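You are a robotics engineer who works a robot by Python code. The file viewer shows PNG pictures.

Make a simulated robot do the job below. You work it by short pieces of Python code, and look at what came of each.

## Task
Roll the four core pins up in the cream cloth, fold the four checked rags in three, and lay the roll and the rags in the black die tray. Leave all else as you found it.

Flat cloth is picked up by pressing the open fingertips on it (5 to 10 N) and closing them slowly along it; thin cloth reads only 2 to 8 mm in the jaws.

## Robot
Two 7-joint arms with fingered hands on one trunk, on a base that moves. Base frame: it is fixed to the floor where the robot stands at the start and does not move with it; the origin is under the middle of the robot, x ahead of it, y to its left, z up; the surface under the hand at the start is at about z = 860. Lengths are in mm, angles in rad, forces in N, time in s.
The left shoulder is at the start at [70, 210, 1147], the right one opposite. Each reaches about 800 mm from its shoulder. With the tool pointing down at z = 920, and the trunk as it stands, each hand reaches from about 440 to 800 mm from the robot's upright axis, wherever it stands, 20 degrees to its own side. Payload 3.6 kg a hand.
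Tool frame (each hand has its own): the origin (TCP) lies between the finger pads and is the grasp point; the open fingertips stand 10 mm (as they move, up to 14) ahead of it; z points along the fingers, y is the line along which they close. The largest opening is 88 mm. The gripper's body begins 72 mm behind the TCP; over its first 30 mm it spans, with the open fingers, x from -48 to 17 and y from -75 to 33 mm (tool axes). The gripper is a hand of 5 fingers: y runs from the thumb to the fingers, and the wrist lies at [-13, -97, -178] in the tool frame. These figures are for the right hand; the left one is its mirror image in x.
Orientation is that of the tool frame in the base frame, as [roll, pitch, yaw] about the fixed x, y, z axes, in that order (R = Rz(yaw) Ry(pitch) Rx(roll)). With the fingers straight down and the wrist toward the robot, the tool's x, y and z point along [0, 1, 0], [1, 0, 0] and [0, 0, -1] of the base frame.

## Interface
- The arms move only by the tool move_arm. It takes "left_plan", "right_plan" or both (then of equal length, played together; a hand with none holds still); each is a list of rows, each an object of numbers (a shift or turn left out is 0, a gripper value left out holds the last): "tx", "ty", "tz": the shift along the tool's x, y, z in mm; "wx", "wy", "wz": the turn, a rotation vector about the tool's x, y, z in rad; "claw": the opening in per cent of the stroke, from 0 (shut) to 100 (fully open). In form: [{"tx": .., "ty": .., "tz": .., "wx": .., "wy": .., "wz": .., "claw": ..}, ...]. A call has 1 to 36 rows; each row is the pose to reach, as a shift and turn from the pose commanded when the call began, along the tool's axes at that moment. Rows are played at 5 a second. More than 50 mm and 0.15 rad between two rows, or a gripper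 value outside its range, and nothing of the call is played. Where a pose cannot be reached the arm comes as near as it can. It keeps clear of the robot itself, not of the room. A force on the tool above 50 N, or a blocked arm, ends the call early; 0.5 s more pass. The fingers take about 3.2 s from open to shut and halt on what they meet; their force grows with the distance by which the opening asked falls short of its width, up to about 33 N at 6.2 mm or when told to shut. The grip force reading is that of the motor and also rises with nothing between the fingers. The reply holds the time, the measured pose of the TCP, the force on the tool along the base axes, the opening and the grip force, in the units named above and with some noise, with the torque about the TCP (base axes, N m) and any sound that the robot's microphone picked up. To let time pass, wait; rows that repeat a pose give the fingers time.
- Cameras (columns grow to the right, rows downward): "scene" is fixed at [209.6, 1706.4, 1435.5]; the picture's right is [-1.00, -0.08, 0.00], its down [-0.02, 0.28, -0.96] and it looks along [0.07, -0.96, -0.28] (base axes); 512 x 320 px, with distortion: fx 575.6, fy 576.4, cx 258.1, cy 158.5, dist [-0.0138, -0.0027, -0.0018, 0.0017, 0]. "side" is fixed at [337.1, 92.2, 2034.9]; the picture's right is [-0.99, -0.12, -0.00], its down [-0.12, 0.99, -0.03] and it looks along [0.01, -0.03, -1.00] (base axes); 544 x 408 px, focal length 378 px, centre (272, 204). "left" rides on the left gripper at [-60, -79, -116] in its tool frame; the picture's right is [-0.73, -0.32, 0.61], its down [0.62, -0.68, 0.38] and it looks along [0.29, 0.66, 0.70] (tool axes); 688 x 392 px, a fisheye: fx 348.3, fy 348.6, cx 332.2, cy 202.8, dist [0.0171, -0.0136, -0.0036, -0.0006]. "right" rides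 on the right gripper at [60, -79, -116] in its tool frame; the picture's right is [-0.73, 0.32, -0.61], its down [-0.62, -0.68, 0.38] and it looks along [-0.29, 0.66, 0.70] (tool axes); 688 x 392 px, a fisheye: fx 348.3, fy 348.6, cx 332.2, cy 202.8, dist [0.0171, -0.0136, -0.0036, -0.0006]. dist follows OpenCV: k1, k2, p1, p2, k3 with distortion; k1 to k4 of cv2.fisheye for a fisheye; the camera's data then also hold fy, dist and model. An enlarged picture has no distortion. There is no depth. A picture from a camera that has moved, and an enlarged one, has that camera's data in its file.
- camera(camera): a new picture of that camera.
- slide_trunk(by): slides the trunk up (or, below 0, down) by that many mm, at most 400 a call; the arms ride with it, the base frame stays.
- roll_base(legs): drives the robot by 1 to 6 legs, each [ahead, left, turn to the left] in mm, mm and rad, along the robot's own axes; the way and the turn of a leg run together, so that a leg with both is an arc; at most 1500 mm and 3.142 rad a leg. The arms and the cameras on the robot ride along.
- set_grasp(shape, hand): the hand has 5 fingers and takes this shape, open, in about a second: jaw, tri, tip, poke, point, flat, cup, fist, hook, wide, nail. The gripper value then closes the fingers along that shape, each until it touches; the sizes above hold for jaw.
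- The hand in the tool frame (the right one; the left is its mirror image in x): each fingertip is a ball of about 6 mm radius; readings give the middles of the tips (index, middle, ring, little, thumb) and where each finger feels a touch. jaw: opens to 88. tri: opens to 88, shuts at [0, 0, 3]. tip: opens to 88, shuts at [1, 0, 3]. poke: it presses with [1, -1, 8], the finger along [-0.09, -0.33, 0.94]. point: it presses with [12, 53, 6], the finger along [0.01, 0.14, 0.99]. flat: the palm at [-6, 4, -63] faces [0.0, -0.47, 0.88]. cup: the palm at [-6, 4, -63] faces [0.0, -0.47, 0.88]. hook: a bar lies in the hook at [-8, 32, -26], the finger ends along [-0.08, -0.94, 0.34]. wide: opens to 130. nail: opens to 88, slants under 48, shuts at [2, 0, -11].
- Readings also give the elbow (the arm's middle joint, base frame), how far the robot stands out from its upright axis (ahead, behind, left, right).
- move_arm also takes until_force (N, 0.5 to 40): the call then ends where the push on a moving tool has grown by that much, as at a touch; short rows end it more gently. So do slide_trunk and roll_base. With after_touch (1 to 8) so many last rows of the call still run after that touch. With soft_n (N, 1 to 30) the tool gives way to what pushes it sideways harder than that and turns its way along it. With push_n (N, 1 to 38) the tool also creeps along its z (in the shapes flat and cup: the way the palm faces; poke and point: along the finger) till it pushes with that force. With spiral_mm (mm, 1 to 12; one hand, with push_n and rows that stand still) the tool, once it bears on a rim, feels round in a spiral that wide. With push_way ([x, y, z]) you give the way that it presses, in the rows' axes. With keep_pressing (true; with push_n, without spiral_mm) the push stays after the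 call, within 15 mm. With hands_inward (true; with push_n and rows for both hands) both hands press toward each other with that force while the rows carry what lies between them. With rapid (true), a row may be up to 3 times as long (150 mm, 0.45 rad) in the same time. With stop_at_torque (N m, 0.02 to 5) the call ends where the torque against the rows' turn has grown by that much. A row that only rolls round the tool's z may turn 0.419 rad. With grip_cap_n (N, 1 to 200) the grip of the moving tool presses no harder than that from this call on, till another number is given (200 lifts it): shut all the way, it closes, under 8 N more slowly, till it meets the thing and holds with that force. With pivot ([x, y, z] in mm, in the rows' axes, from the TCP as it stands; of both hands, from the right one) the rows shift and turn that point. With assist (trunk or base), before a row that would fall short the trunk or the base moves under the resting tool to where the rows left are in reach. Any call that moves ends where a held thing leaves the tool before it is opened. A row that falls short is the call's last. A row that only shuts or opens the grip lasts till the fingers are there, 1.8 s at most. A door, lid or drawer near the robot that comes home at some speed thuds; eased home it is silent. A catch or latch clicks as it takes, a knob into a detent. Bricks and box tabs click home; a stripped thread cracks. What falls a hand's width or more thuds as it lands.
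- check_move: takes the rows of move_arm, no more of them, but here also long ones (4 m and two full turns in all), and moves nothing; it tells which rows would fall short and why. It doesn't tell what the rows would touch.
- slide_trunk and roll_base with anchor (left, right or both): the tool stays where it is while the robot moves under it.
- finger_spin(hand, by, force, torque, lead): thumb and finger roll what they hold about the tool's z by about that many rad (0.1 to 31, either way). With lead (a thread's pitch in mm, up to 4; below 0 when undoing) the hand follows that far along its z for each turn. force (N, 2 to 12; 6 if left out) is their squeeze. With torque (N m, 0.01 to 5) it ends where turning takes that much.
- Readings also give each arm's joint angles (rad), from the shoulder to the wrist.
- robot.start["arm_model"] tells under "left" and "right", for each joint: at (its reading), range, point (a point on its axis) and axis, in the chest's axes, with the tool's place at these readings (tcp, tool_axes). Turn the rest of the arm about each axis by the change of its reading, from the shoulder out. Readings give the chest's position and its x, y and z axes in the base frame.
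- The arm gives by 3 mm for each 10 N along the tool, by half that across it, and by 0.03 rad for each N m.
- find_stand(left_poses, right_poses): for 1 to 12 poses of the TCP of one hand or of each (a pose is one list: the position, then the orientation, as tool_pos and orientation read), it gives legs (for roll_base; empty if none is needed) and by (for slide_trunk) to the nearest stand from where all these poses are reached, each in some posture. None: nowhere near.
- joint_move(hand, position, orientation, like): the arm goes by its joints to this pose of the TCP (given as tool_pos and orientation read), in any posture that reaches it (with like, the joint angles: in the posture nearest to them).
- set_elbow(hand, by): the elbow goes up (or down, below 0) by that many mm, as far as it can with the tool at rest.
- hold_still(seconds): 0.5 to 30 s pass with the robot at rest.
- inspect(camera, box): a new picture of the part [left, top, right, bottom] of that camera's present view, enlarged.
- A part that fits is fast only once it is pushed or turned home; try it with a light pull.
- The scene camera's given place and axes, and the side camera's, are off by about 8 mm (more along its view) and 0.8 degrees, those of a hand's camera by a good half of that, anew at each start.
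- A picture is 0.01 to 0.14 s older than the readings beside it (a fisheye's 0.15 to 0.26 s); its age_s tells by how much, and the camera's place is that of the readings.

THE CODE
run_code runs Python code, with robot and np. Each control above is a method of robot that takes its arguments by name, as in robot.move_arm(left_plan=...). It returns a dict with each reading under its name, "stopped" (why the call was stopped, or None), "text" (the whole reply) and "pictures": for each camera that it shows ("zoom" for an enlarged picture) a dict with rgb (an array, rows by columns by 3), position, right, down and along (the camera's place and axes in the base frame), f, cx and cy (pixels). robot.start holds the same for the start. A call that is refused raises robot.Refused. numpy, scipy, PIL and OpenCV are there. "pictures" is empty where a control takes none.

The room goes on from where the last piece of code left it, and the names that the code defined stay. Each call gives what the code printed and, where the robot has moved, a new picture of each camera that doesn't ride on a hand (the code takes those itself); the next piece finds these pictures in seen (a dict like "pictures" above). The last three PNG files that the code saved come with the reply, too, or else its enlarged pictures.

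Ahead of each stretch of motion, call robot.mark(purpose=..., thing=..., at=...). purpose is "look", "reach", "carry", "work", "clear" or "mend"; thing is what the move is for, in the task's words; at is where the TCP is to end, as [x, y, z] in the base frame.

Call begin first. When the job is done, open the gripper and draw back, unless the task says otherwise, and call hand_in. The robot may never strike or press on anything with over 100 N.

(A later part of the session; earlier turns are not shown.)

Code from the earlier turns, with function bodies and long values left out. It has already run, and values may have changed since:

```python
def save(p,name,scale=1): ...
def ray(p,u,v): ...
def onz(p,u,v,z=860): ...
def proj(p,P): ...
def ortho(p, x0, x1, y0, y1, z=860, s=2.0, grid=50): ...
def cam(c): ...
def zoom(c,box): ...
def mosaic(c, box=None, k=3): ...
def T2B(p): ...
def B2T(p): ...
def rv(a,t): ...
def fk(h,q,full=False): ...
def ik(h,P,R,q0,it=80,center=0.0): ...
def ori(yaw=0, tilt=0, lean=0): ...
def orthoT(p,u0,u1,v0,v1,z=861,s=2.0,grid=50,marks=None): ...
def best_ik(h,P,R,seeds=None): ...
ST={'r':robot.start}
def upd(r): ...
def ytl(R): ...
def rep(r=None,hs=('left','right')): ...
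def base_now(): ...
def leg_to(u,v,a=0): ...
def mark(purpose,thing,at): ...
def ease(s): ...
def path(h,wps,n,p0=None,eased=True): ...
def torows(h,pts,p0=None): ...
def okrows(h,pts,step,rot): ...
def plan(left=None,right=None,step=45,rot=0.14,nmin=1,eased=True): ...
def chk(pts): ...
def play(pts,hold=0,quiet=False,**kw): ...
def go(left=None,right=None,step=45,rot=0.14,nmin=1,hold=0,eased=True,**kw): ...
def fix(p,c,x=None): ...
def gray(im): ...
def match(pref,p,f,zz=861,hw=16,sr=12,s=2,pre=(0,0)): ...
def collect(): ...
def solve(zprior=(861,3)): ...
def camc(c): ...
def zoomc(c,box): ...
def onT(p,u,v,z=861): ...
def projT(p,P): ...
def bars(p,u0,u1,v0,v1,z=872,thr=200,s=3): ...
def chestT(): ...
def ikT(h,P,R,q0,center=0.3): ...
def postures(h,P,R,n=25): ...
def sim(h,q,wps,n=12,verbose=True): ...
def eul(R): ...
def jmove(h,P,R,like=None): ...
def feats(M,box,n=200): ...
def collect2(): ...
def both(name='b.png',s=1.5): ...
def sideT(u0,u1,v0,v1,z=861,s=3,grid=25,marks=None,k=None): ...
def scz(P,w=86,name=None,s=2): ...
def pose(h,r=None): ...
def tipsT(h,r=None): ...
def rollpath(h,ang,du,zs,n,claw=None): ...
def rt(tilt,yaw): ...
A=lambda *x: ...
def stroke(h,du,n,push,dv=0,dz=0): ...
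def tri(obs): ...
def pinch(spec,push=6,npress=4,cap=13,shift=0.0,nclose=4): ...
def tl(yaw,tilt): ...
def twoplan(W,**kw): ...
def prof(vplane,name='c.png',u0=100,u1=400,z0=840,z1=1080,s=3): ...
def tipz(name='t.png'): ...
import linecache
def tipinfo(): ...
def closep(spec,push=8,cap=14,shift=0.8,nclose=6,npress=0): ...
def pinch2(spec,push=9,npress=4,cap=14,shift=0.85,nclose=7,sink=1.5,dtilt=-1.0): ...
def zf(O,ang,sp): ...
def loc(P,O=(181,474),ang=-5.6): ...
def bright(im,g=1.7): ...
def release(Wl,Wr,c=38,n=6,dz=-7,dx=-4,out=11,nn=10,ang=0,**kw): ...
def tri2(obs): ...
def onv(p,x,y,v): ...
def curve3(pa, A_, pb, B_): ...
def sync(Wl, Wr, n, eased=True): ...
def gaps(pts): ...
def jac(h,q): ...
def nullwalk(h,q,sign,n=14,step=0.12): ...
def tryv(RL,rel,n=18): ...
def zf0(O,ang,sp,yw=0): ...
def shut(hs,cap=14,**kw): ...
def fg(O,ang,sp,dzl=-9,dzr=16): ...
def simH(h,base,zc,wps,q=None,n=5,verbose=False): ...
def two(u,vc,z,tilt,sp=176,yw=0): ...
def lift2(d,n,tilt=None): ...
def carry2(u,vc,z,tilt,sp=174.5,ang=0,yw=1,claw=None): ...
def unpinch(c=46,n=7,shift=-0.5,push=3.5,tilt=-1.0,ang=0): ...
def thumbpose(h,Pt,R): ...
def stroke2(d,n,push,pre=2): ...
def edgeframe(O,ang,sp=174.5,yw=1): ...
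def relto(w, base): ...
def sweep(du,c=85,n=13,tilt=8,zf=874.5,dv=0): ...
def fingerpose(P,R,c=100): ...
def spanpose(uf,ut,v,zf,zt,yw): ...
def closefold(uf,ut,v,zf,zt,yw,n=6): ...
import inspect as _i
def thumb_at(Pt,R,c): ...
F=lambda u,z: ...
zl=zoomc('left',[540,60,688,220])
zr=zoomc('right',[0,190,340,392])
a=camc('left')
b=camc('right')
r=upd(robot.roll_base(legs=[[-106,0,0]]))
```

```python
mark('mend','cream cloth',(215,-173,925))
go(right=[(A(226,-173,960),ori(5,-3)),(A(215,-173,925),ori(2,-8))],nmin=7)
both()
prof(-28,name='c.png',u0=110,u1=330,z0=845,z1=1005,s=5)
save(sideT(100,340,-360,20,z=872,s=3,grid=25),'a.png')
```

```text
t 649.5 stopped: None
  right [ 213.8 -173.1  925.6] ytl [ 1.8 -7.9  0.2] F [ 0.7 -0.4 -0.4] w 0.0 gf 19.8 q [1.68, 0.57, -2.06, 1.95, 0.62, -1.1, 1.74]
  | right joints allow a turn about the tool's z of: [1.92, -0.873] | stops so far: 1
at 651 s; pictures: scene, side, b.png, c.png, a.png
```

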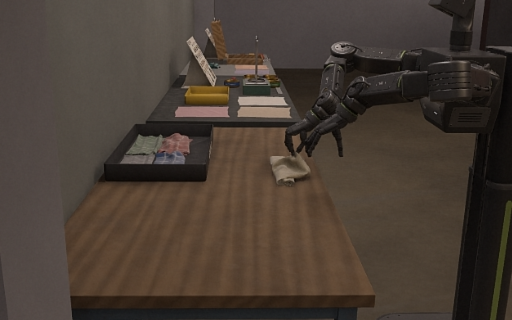

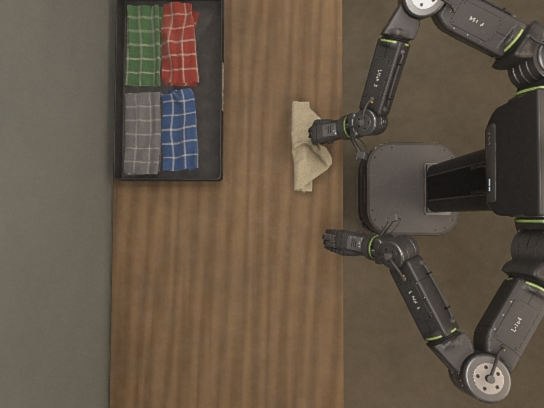

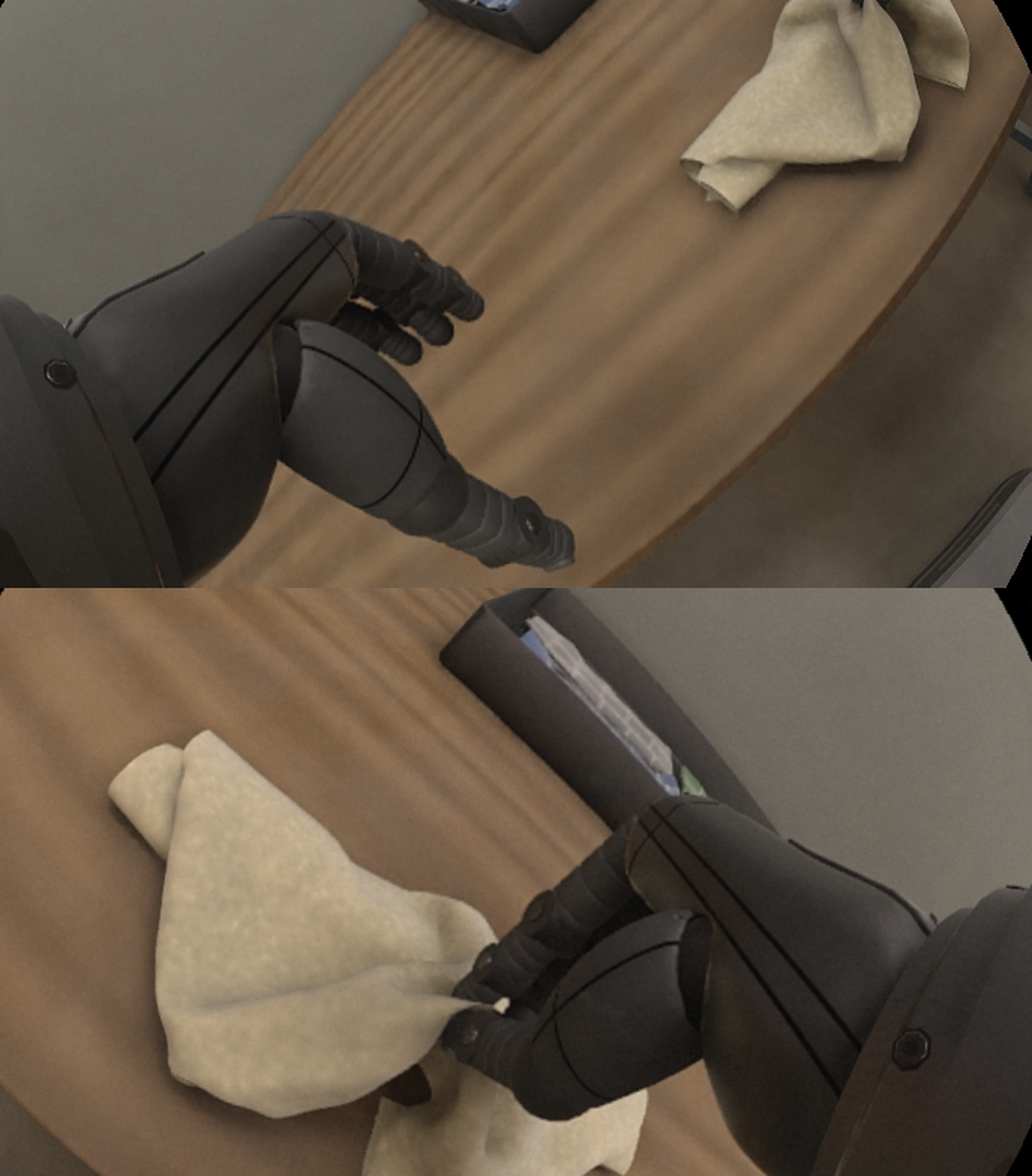

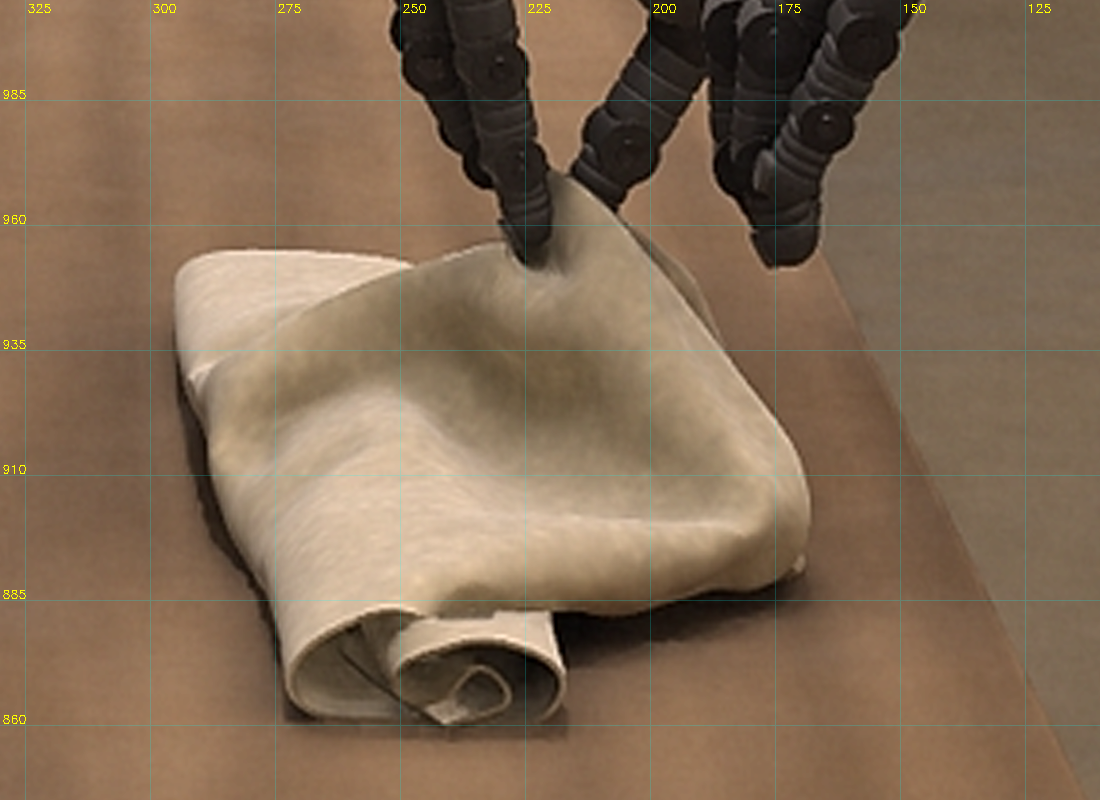

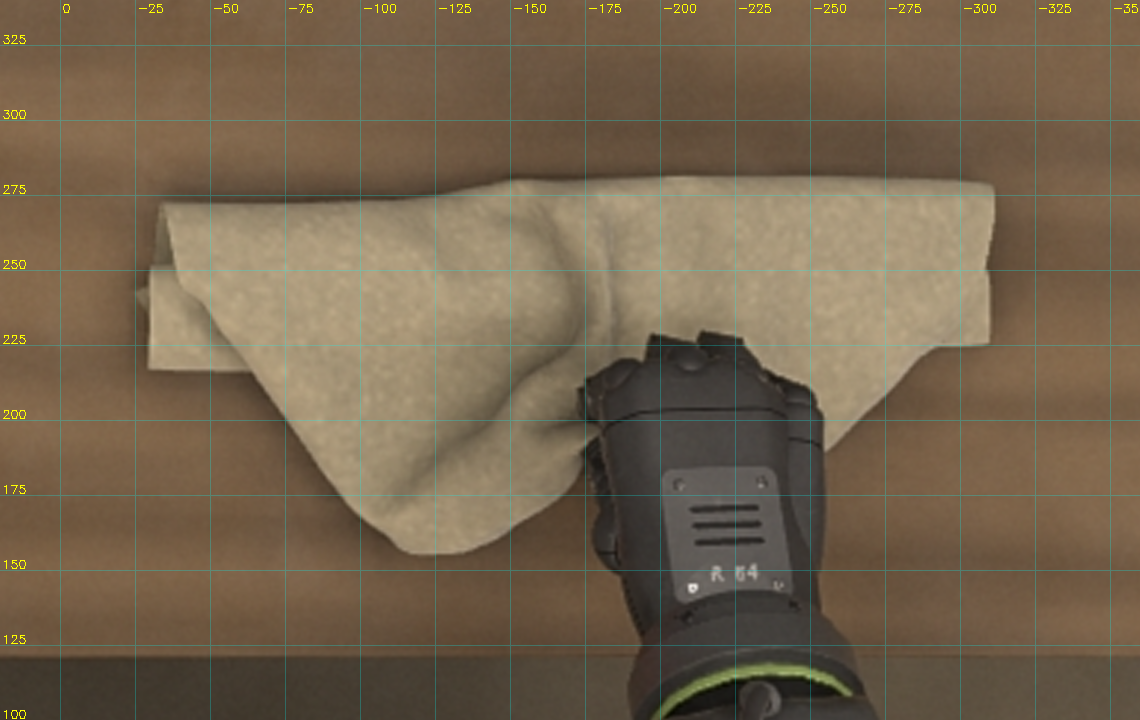

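```python
mark('mend','cream cloth',(156,-173,882))
go(right=[(A(203,-173,898),ori(2,-8)),(A(180,-173,886),ori(2,-7)),(A(155,-173,882),ori(2,-5))],nmin=8)
both()
prof(-28,name='c.png',u0=90,u1=310,z0=845,z1=985,s=5)
save(sideT(80,320,-360,20,z=872,s=3,grid=25),'a.png')
```

```text
t 653.5 stopped: None
  right [ 155.9 -173.   882. ] ytl [ 1.9 -5.3  0. ] F [2.  0.2 0.3] w 0.0 gf 20.1 q [1.59, 0.59, -2.11, 2.08, 0.5, -1.2, 1.86]
  | right joints allow a turn about the tool's z of: [1.745, -1.047] | stops so far: 1
at 654 s; pictures: scene, side, b.png, c.png, a.png
```

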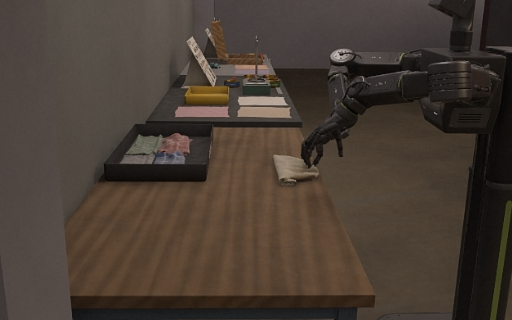

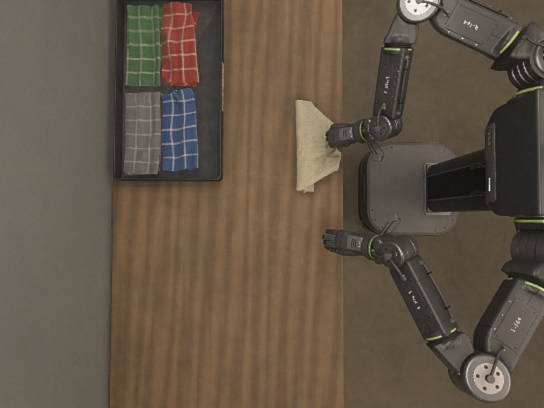

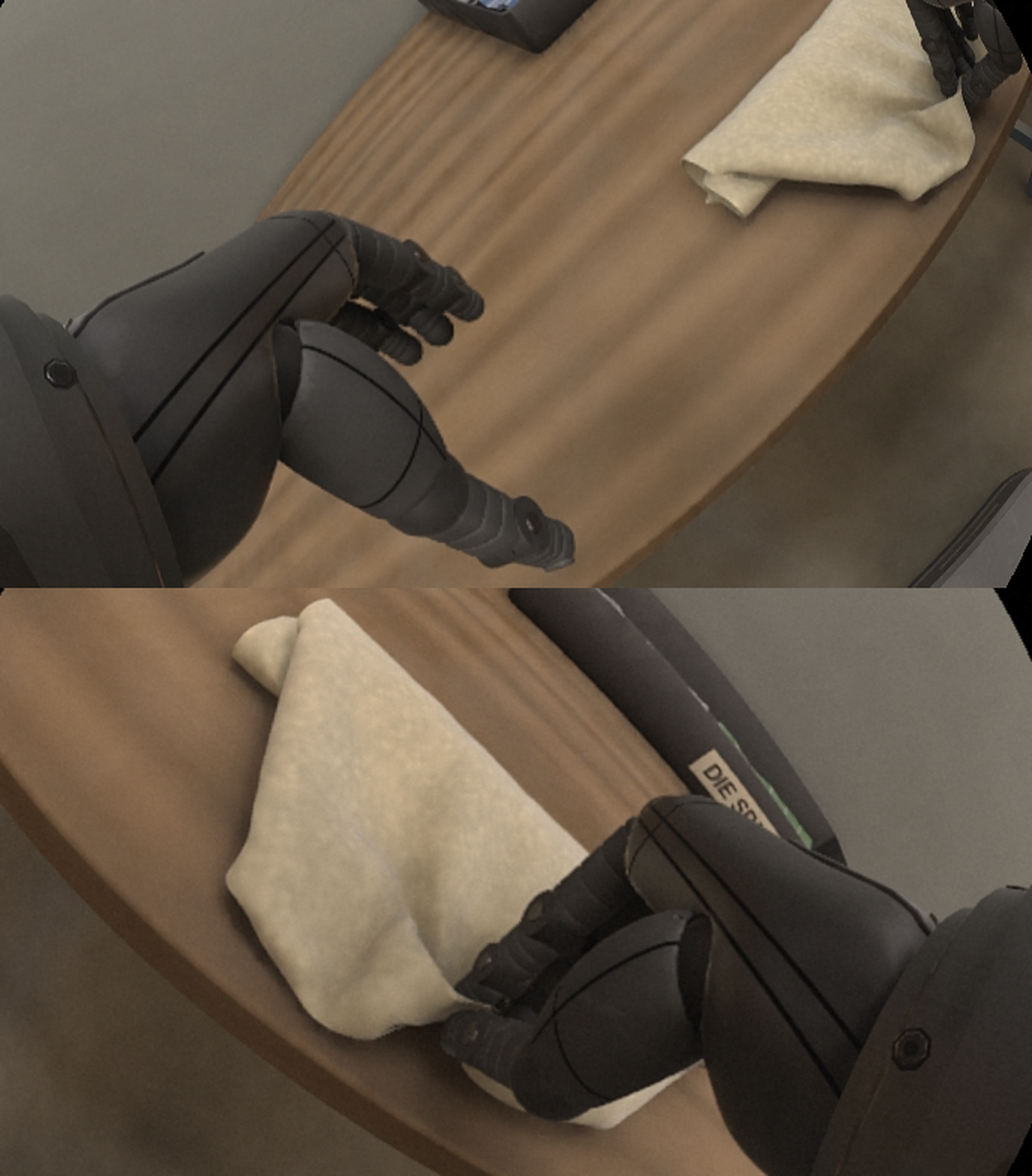

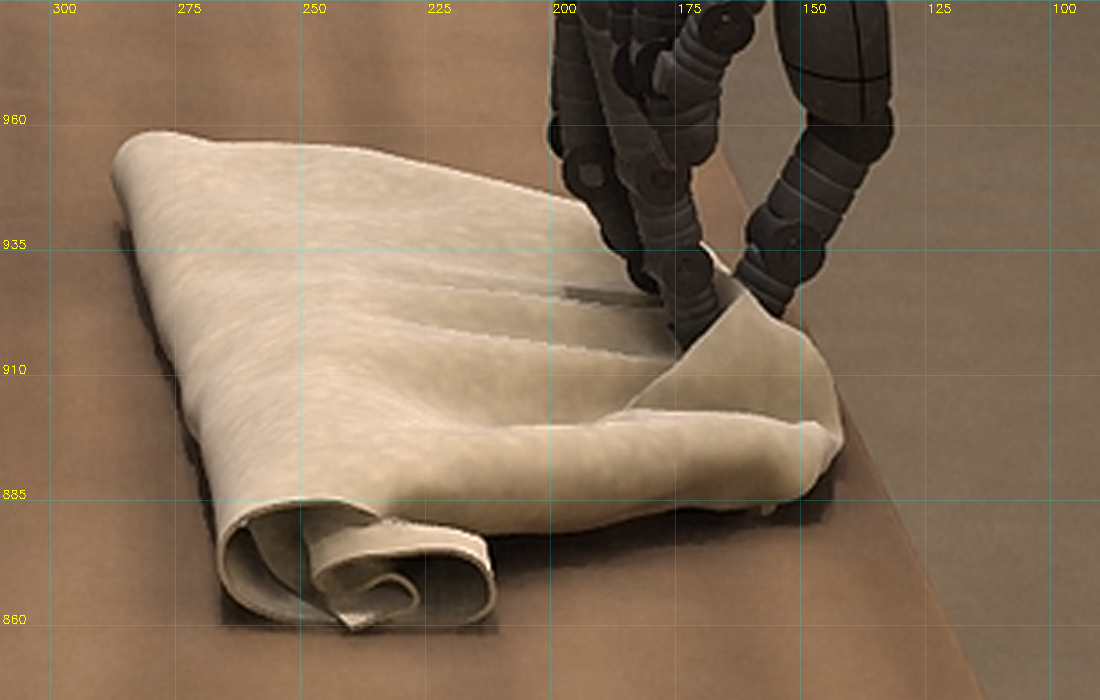

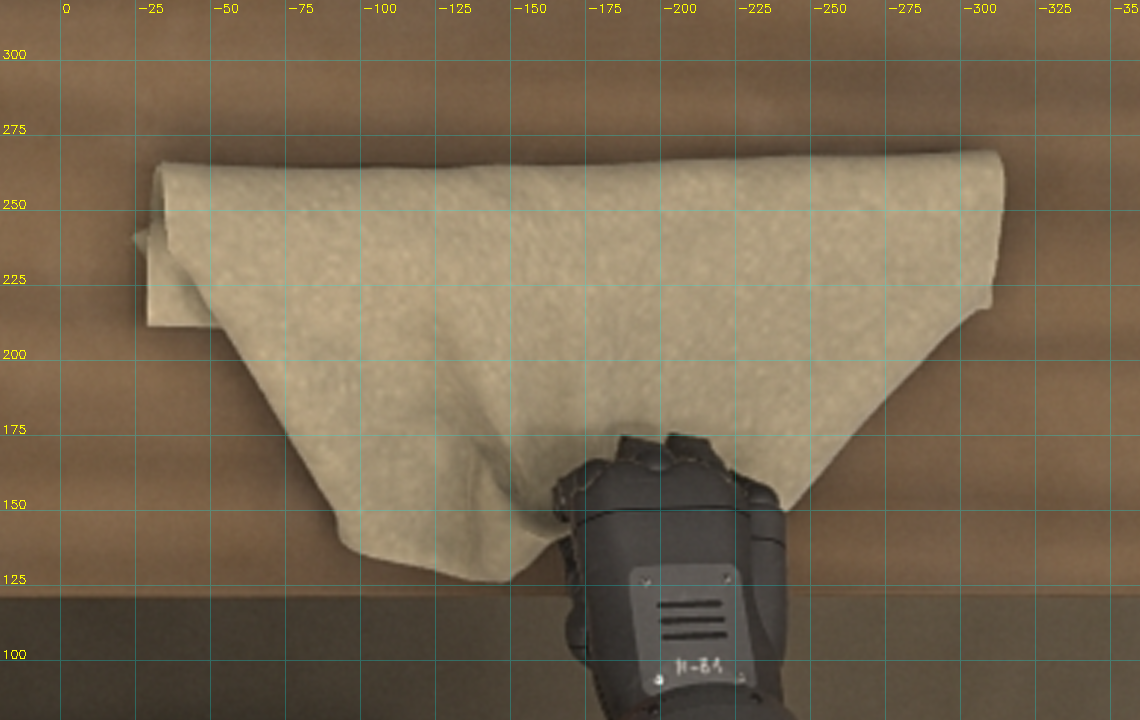

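```python
mark('mend','roll of core pins',(239,-168,872))
pl,Rl=pose('left'); pr,Rr=pose('right')
play({'right':[(pr+A(1,0,0),Rr,12),(pr+A(2,0,1),Rr,24),(pr+A(3,0,5),Rr,32)]},quiet=True)
Wl=[(A(165,70,985),ori(-6,0),82),(A(225,-42,932),ori(-1,0),76),(A(239,-62,903),ori(0,0),74)]
Wr=[(pr+A(6,-4,32),ori(2,-4),45),(A(222,-258,925),ori(0,0),70),(A(241,-275,903),ori(0,0),74)]
pts=sync(Wl,Wr,9); c=chk(pts); print(gaps(pts),[okrows(h,pts[h],48,0.145) for h in pts])
if 'every row' in c['text']:
    play(pts)
    a,b=both()
    prof(-28,name='c.png',u0=110,u1=310,z0=845,z1=985,s=5)
    save(np.vstack([orthoT(a,110,300,-350,0,z=876,s=3,grid=25),orthoT(b,110,300,-350,0,z=876,s=3,grid=25)]),'a.png')
```

```text
check: every row is in reach
left fingertips at the last pose, as now bent (base frame): [[288.0, -34.0, 899.0], [287.0, -19.0, 900.0], [285.0, -6.0, 903.0], [283.0, 7.0, 916.0], [201.0, -39.0, 900.0]]
right fingertips at the last pose, as now bent (base frame): [[290.0, -237.0, 900.0], [292.0, -251.0, 899.0], [295.0, -265.0, 903.0], [297.0, -278.0, 914.0], [251.0, -247.0, 901.0]]
[280. 259. 242. 230. 223. 219. 216. 214. 213.] [True, True]
t 658.2 stopped: None
  left [239.3 -63.4 903.2] ytl [-0.1 -0.   0. ] F [-0.3  0.6  0.1] w 63.1 gf 0.1 q [1.6, 0.34, -1.97, 1.64, 0.86, -1.09, 1.6]
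  right [ 241.  -274.5  902.8] ytl [0.  0.1 0. ] F [0.5 0.2 0.3] w 64.8 gf 0.0 q [1.72, 0.75, -2.14, 1.79, 0.84, -0.85, 1.43]
  | left joints allow a turn about the tool's z of: [0.698, -1.396] | right joints allow a turn about the tool's z of: [1.745, -0.524] | stops so far: 1
at 658 s; pictures: scene, side, b.png, c.png, a.png
```

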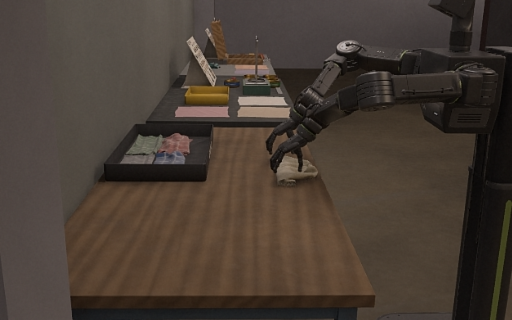

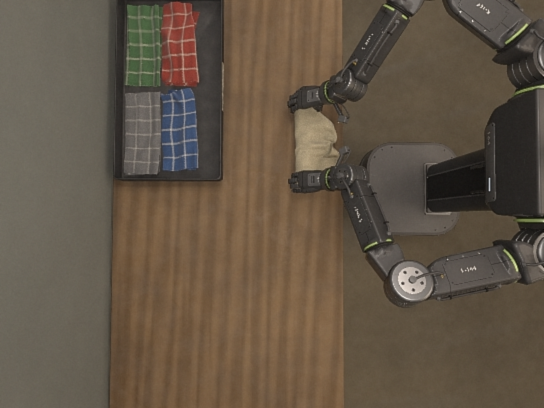

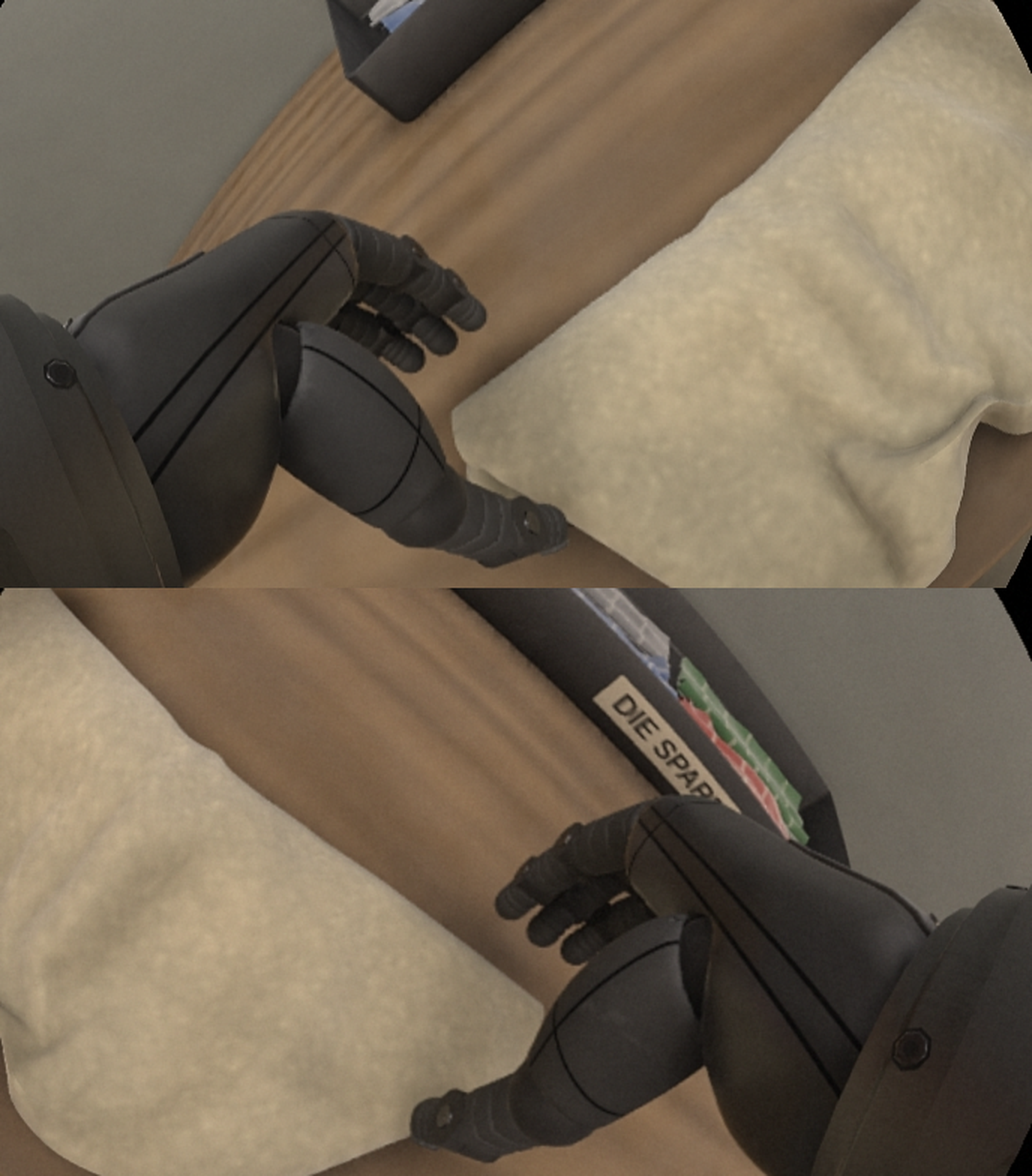

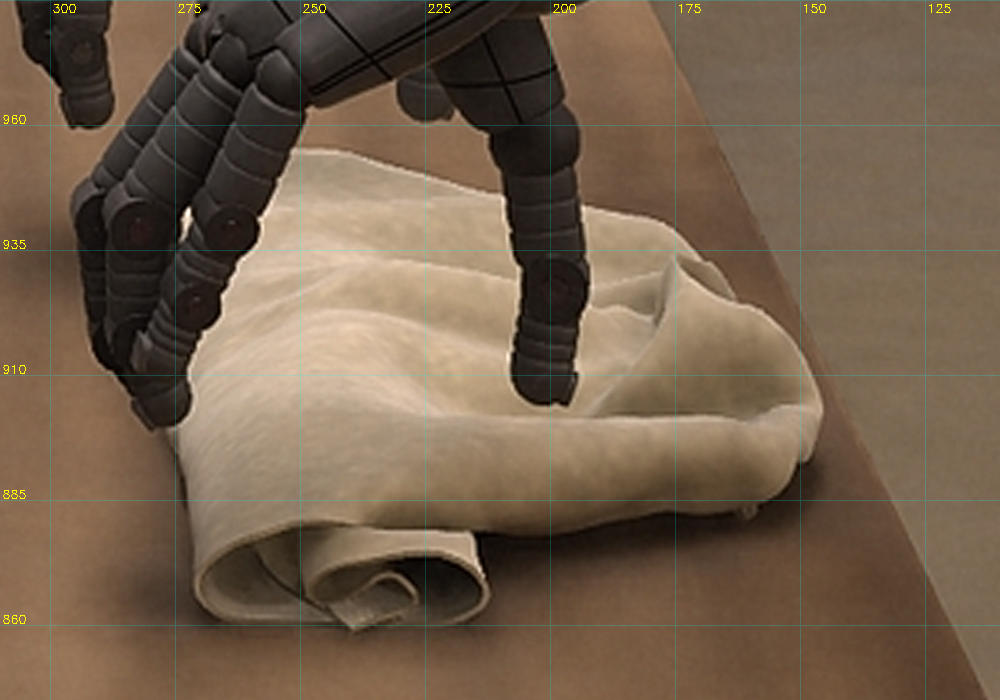

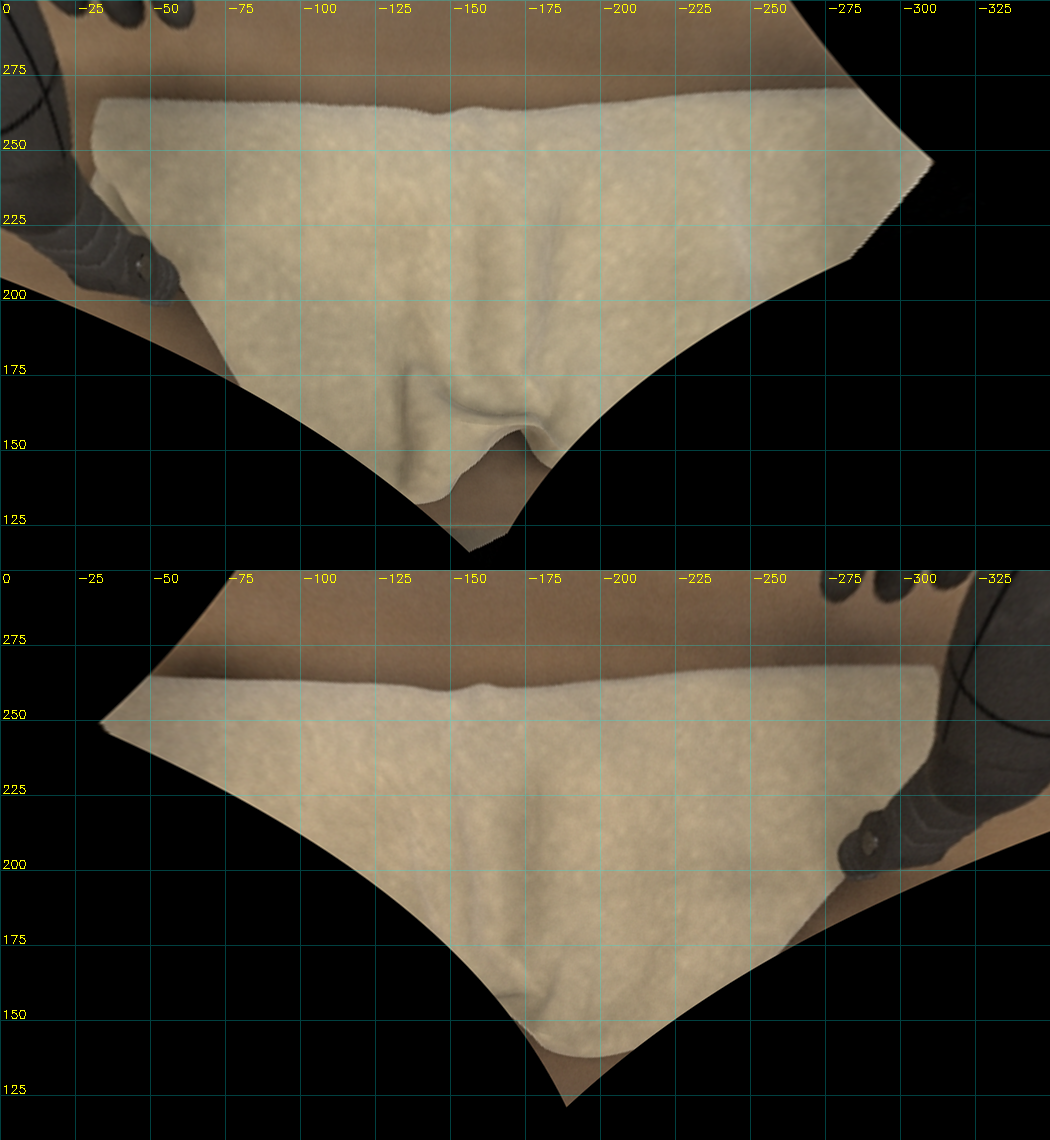

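```python
mark('reach','roll of core pins',(240,-168,872))
R0_=ori(0,0)
go(left=[(A(239,-64,872.5),R0_,74)],right=[(A(241,-273,872.5),R0_,74)],nmin=4,quiet=True)
rep(); print(tipsT('left'),tipsT('right'))
prof(-28,name='e.png',u0=130,u1=310,z0=845,z1=945,s=5)
pl,_=pose('left'); pr,_=pose('right')
pts={h:[(A(P[0],P[1],872.5+1.5*k/8),R0_,74*(1-k/8)) for k in range(1,9)] for h,P in (('left',(239,-64)),('right',(241,-273)))}
r=play(pts,hold=1,grip_cap_n=26)
print(tipsT('left'),tipsT('right'))
both(); prof(-28,name='c.png',u0=130,u1=310,z0=845,z1=965,s=5)
```

```text
t 660.3 stopped: None
  left [238.5 -62.6 872.4] ytl [-0.1 -0.   0. ] F [-0.1 -0.2  0.2] w 63.0 gf 0.0 q [1.53, 0.33, -1.99, 1.6, 0.79, -1.07, 1.63]
  right [ 240.9 -272.7  872.5] ytl [0.  0.2 0. ] F [-0.1 -0.5  0.2] w 64.8 gf 0.1 q [1.64, 0.73, -2.13, 1.75, 0.77, -0.83, 1.48]
  | left joints allow a turn about the tool's z of: [0.698, -1.396] | right joints allow a turn about the tool's z of: [1.745, -0.524] | stops so far: 1
[[277.4 -68.  869.5]
 [277.  -52.9 869.9]
 [278.4 -39.4 872. ]
 [278.2 -25.9 884.1]
 [199.7 -63.  870.2]] [[ 278.4 -267.9  869.7]
 [ 279.3 -283.   869.8]
 [ 280.7 -296.   872.6]
 [ 279.9 -308.4  884.5]
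 [ 201.3 -272.8  869.9]]
t 663.0 stopped: None
  left [239.4 -63.9 874.2] ytl [-0.1 -0.   0. ] F [-0.4 -0.4  1.8] w 10.3 gf 26.0 q [1.53, 0.33, -1.98, 1.59, 0.8, -1.07, 1.62]
  right [ 240.9 -273.9  874.2] ytl [0.  0.1 0. ] F [-0.2  0.   0. ] w 6.9 gf 25.9 q [1.64, 0.73, -2.13, 1.75, 0.77, -0.83, 1.47]
  | left joints allow a turn about the tool's z of: [0.698, -1.396] | right joints allow a turn about the tool's z of: [1.745, -0.524] | stops so far: 1
[[254.8 -66.9 870.6]
 [251.6 -54.5 872.1]
 [248.6 -40.7 874.6]
 [250.  -28.1 884.6]
 [242.5 -66.  877.7]] [[ 253.8 -265.   870. ]
 [ 248.8 -283.9  871.8]
 [ 247.9 -296.8  874.3]
 [ 249.8 -309.9  884.6]
 [ 243.9 -269.4  876.2]]
at 664 s; pictures: scene, side, e.png, b.png, c.png
```

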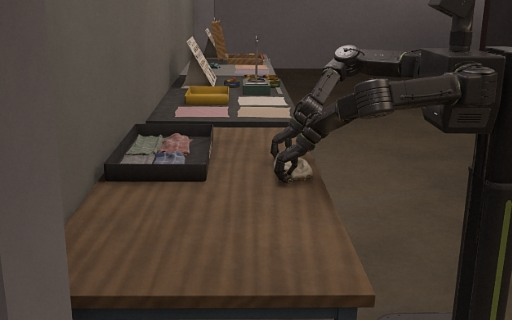

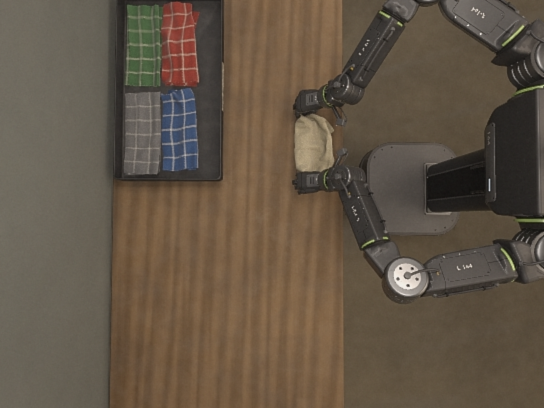

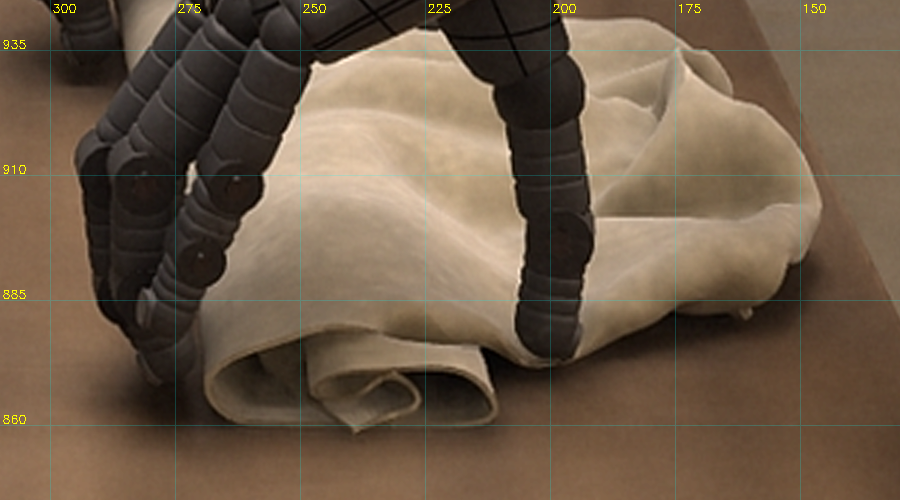

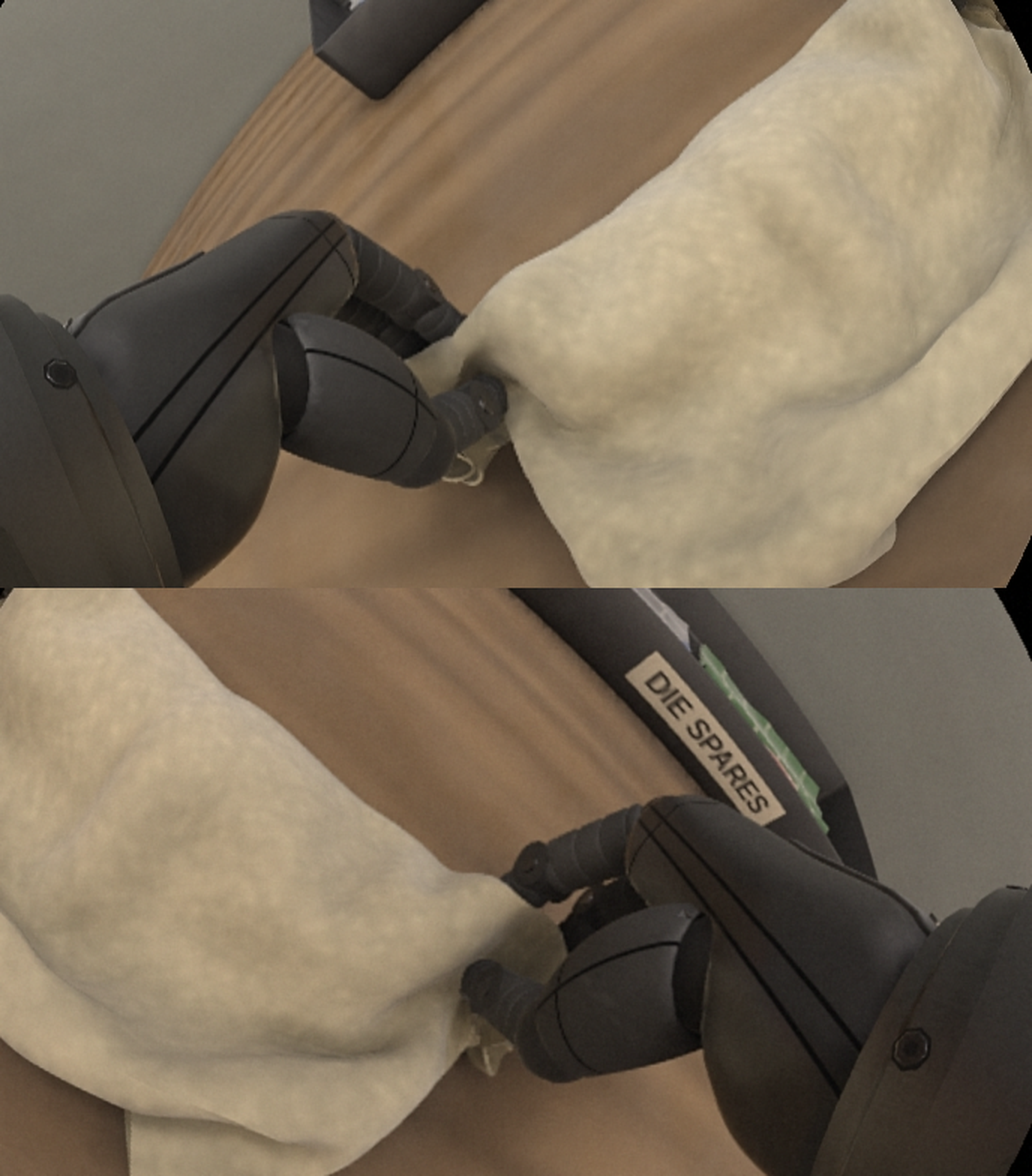

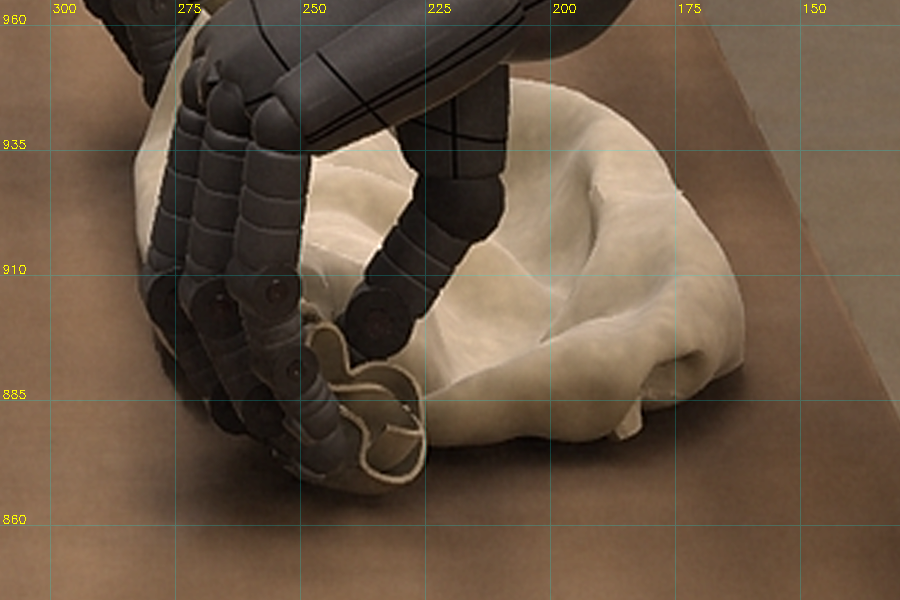

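```python
mark('carry','roll of core pins',(548,-465,880))
pts={'left':path('left',[(A(240,-70,904),R0_)],7),'right':path('right',[(A(241,-267,904),R0_)],7)}
r=play(pts)
print(tipsT('left'),tipsT('right'))
both(); prof(-28,name='c.png',u0=130,u1=310,z0=845,z1=985,s=5)
save(sideT(100,320,-360,20,z=885,s=3,grid=25),'a.png')
```

```text
t 665.5 stopped: None
  left [240.5 -70.5 903.2] ytl [-0.1  0.1  0.1] F [-0.2 -0.6 -2. ] w 4.6 gf 26.2 q [1.58, 0.32, -1.96, 1.62, 0.85, -1.1, 1.6]
  right [ 241.2 -267.   903.4] ytl [ 0.  -0.3 -0. ] F [-0.2  0.3 -1.5] w 4.2 gf 26.1 q [1.69, 0.74, -2.11, 1.79, 0.81, -0.88, 1.45]
  | left joints allow a turn about the tool's z of: [0.698, -1.396] | right joints allow a turn about the tool's z of: [1.745, -0.524] | stops so far: 1
[[253.2 -78.5 899.4]
 [251.5 -60.7 900.1]
 [244.6 -47.3 903.6]
 [247.2 -34.7 913.8]
 [245.2 -71.9 906.4]] [[ 256.6 -261.2  898. ]
 [ 245.  -277.   902.6]
 [ 245.9 -289.4  902.9]
 [ 247.6 -302.9  913.1]
 [ 246.6 -261.8  906.6]]
at 666 s; pictures: scene, side, b.png, c.png, a.png
```

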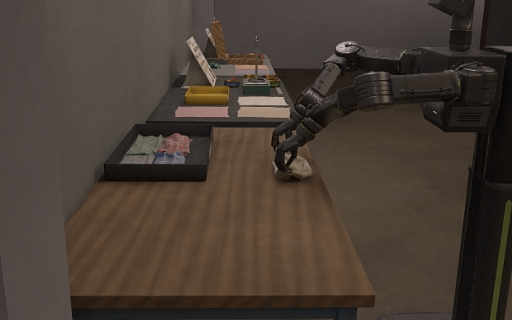

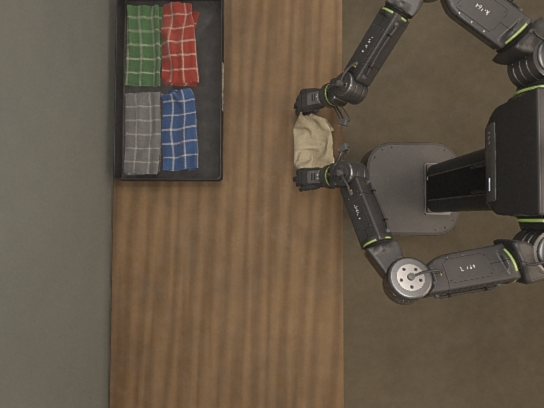

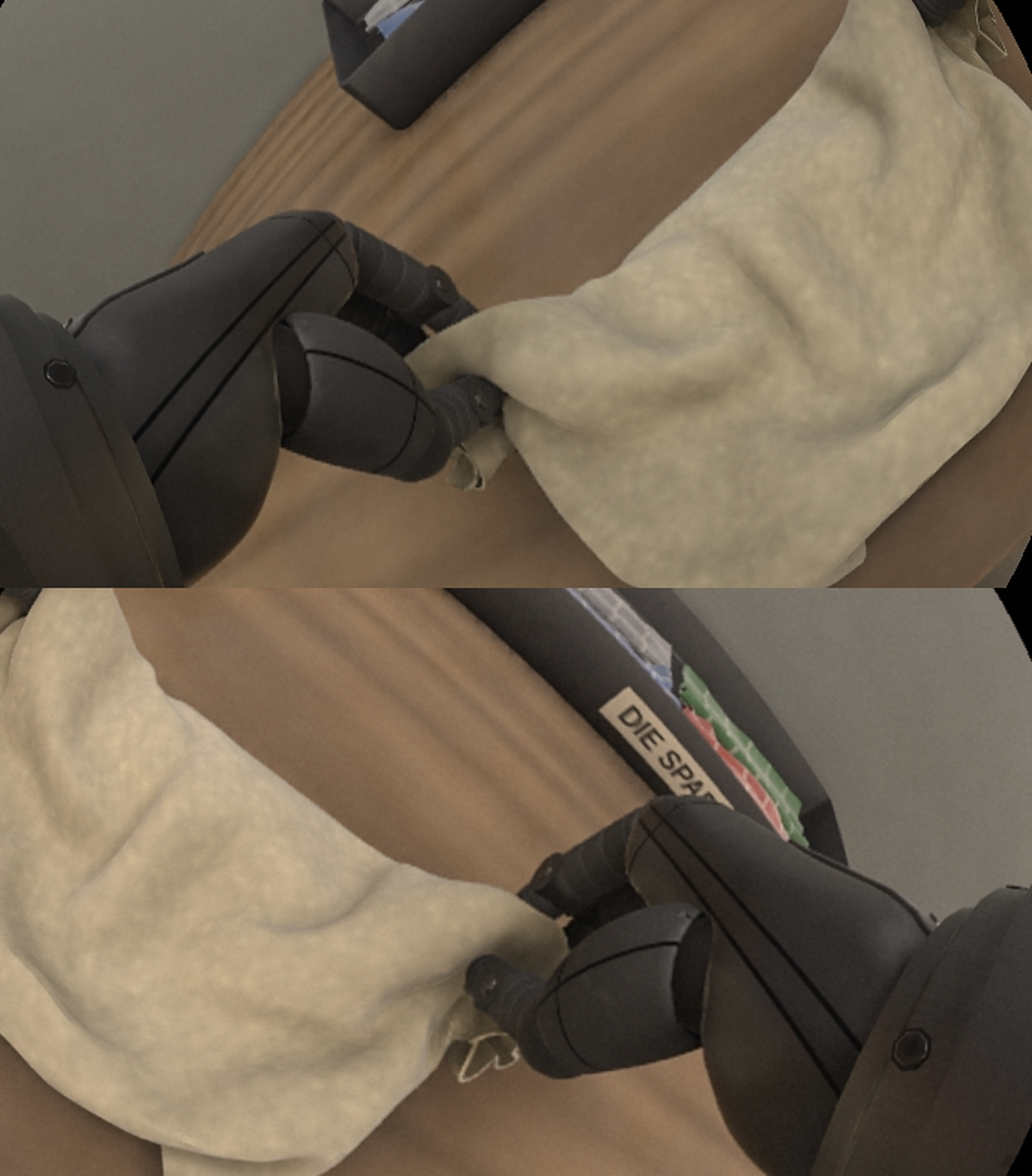

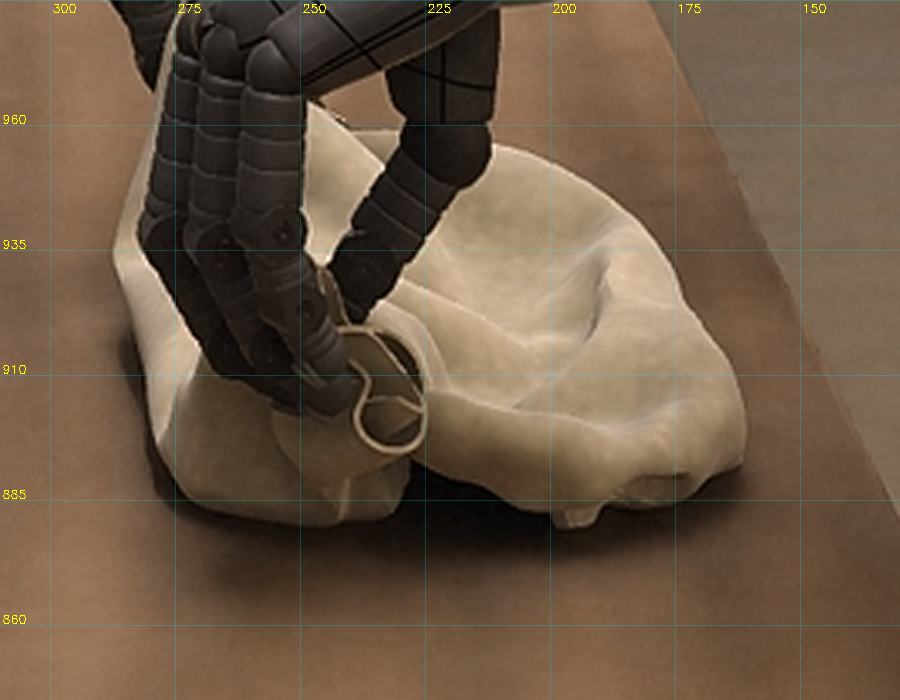

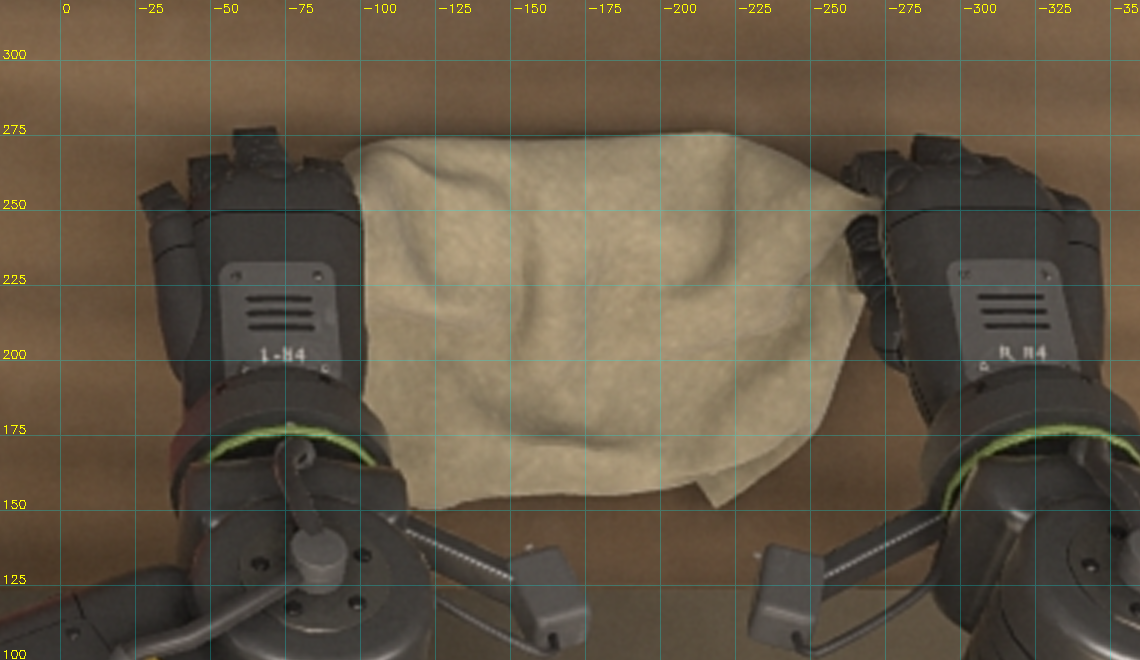

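```python
pts={'left':path('left',[(A(241,-72,919),R0_)],5),'right':path('right',[(A(241,-265,919),R0_)],5)}
r=play(pts)
print(tipsT('left'),tipsT('right'))
tipz(); prof(-28,name='c.png',u0=130,u1=310,z0=845,z1=985,s=5)
both()
```

```text
t 667.1 stopped: None
  left [240.6 -71.9 918.5] ytl [0.4 0.2 0.2] F [ 0.   0.  -3.4] w 4.6 gf 26.2 q [1.61, 0.33, -1.94, 1.63, 0.89, -1.13, 1.59]
  right [ 241.6 -264.1  918.8] ytl [0.  0.1 0. ] F [ 0.3  0.9 -3. ] w 4.0 gf 26.3 q [1.74, 0.74, -2.12, 1.81, 0.87, -0.89, 1.43]
  | left joints allow a turn about the tool's z of: [0.873, -1.222] | right joints allow a turn about the tool's z of: [1.571, -0.524] | stops so far: 1
[[253.3 -79.8 914.6]
 [251.5 -62.  915.4]
 [244.4 -48.7 919. ]
 [246.9 -36.1 929.1]
 [245.3 -73.3 921.7]] [[ 256.1 -259.6  914. ]
 [ 245.4 -274.1  918. ]
 [ 246.3 -286.5  918.3]
 [ 248.1 -300.   928.5]
 [ 247.1 -258.9  922. ]]
at 668 s; pictures: scene, side, t.png, c.png, b.png
```

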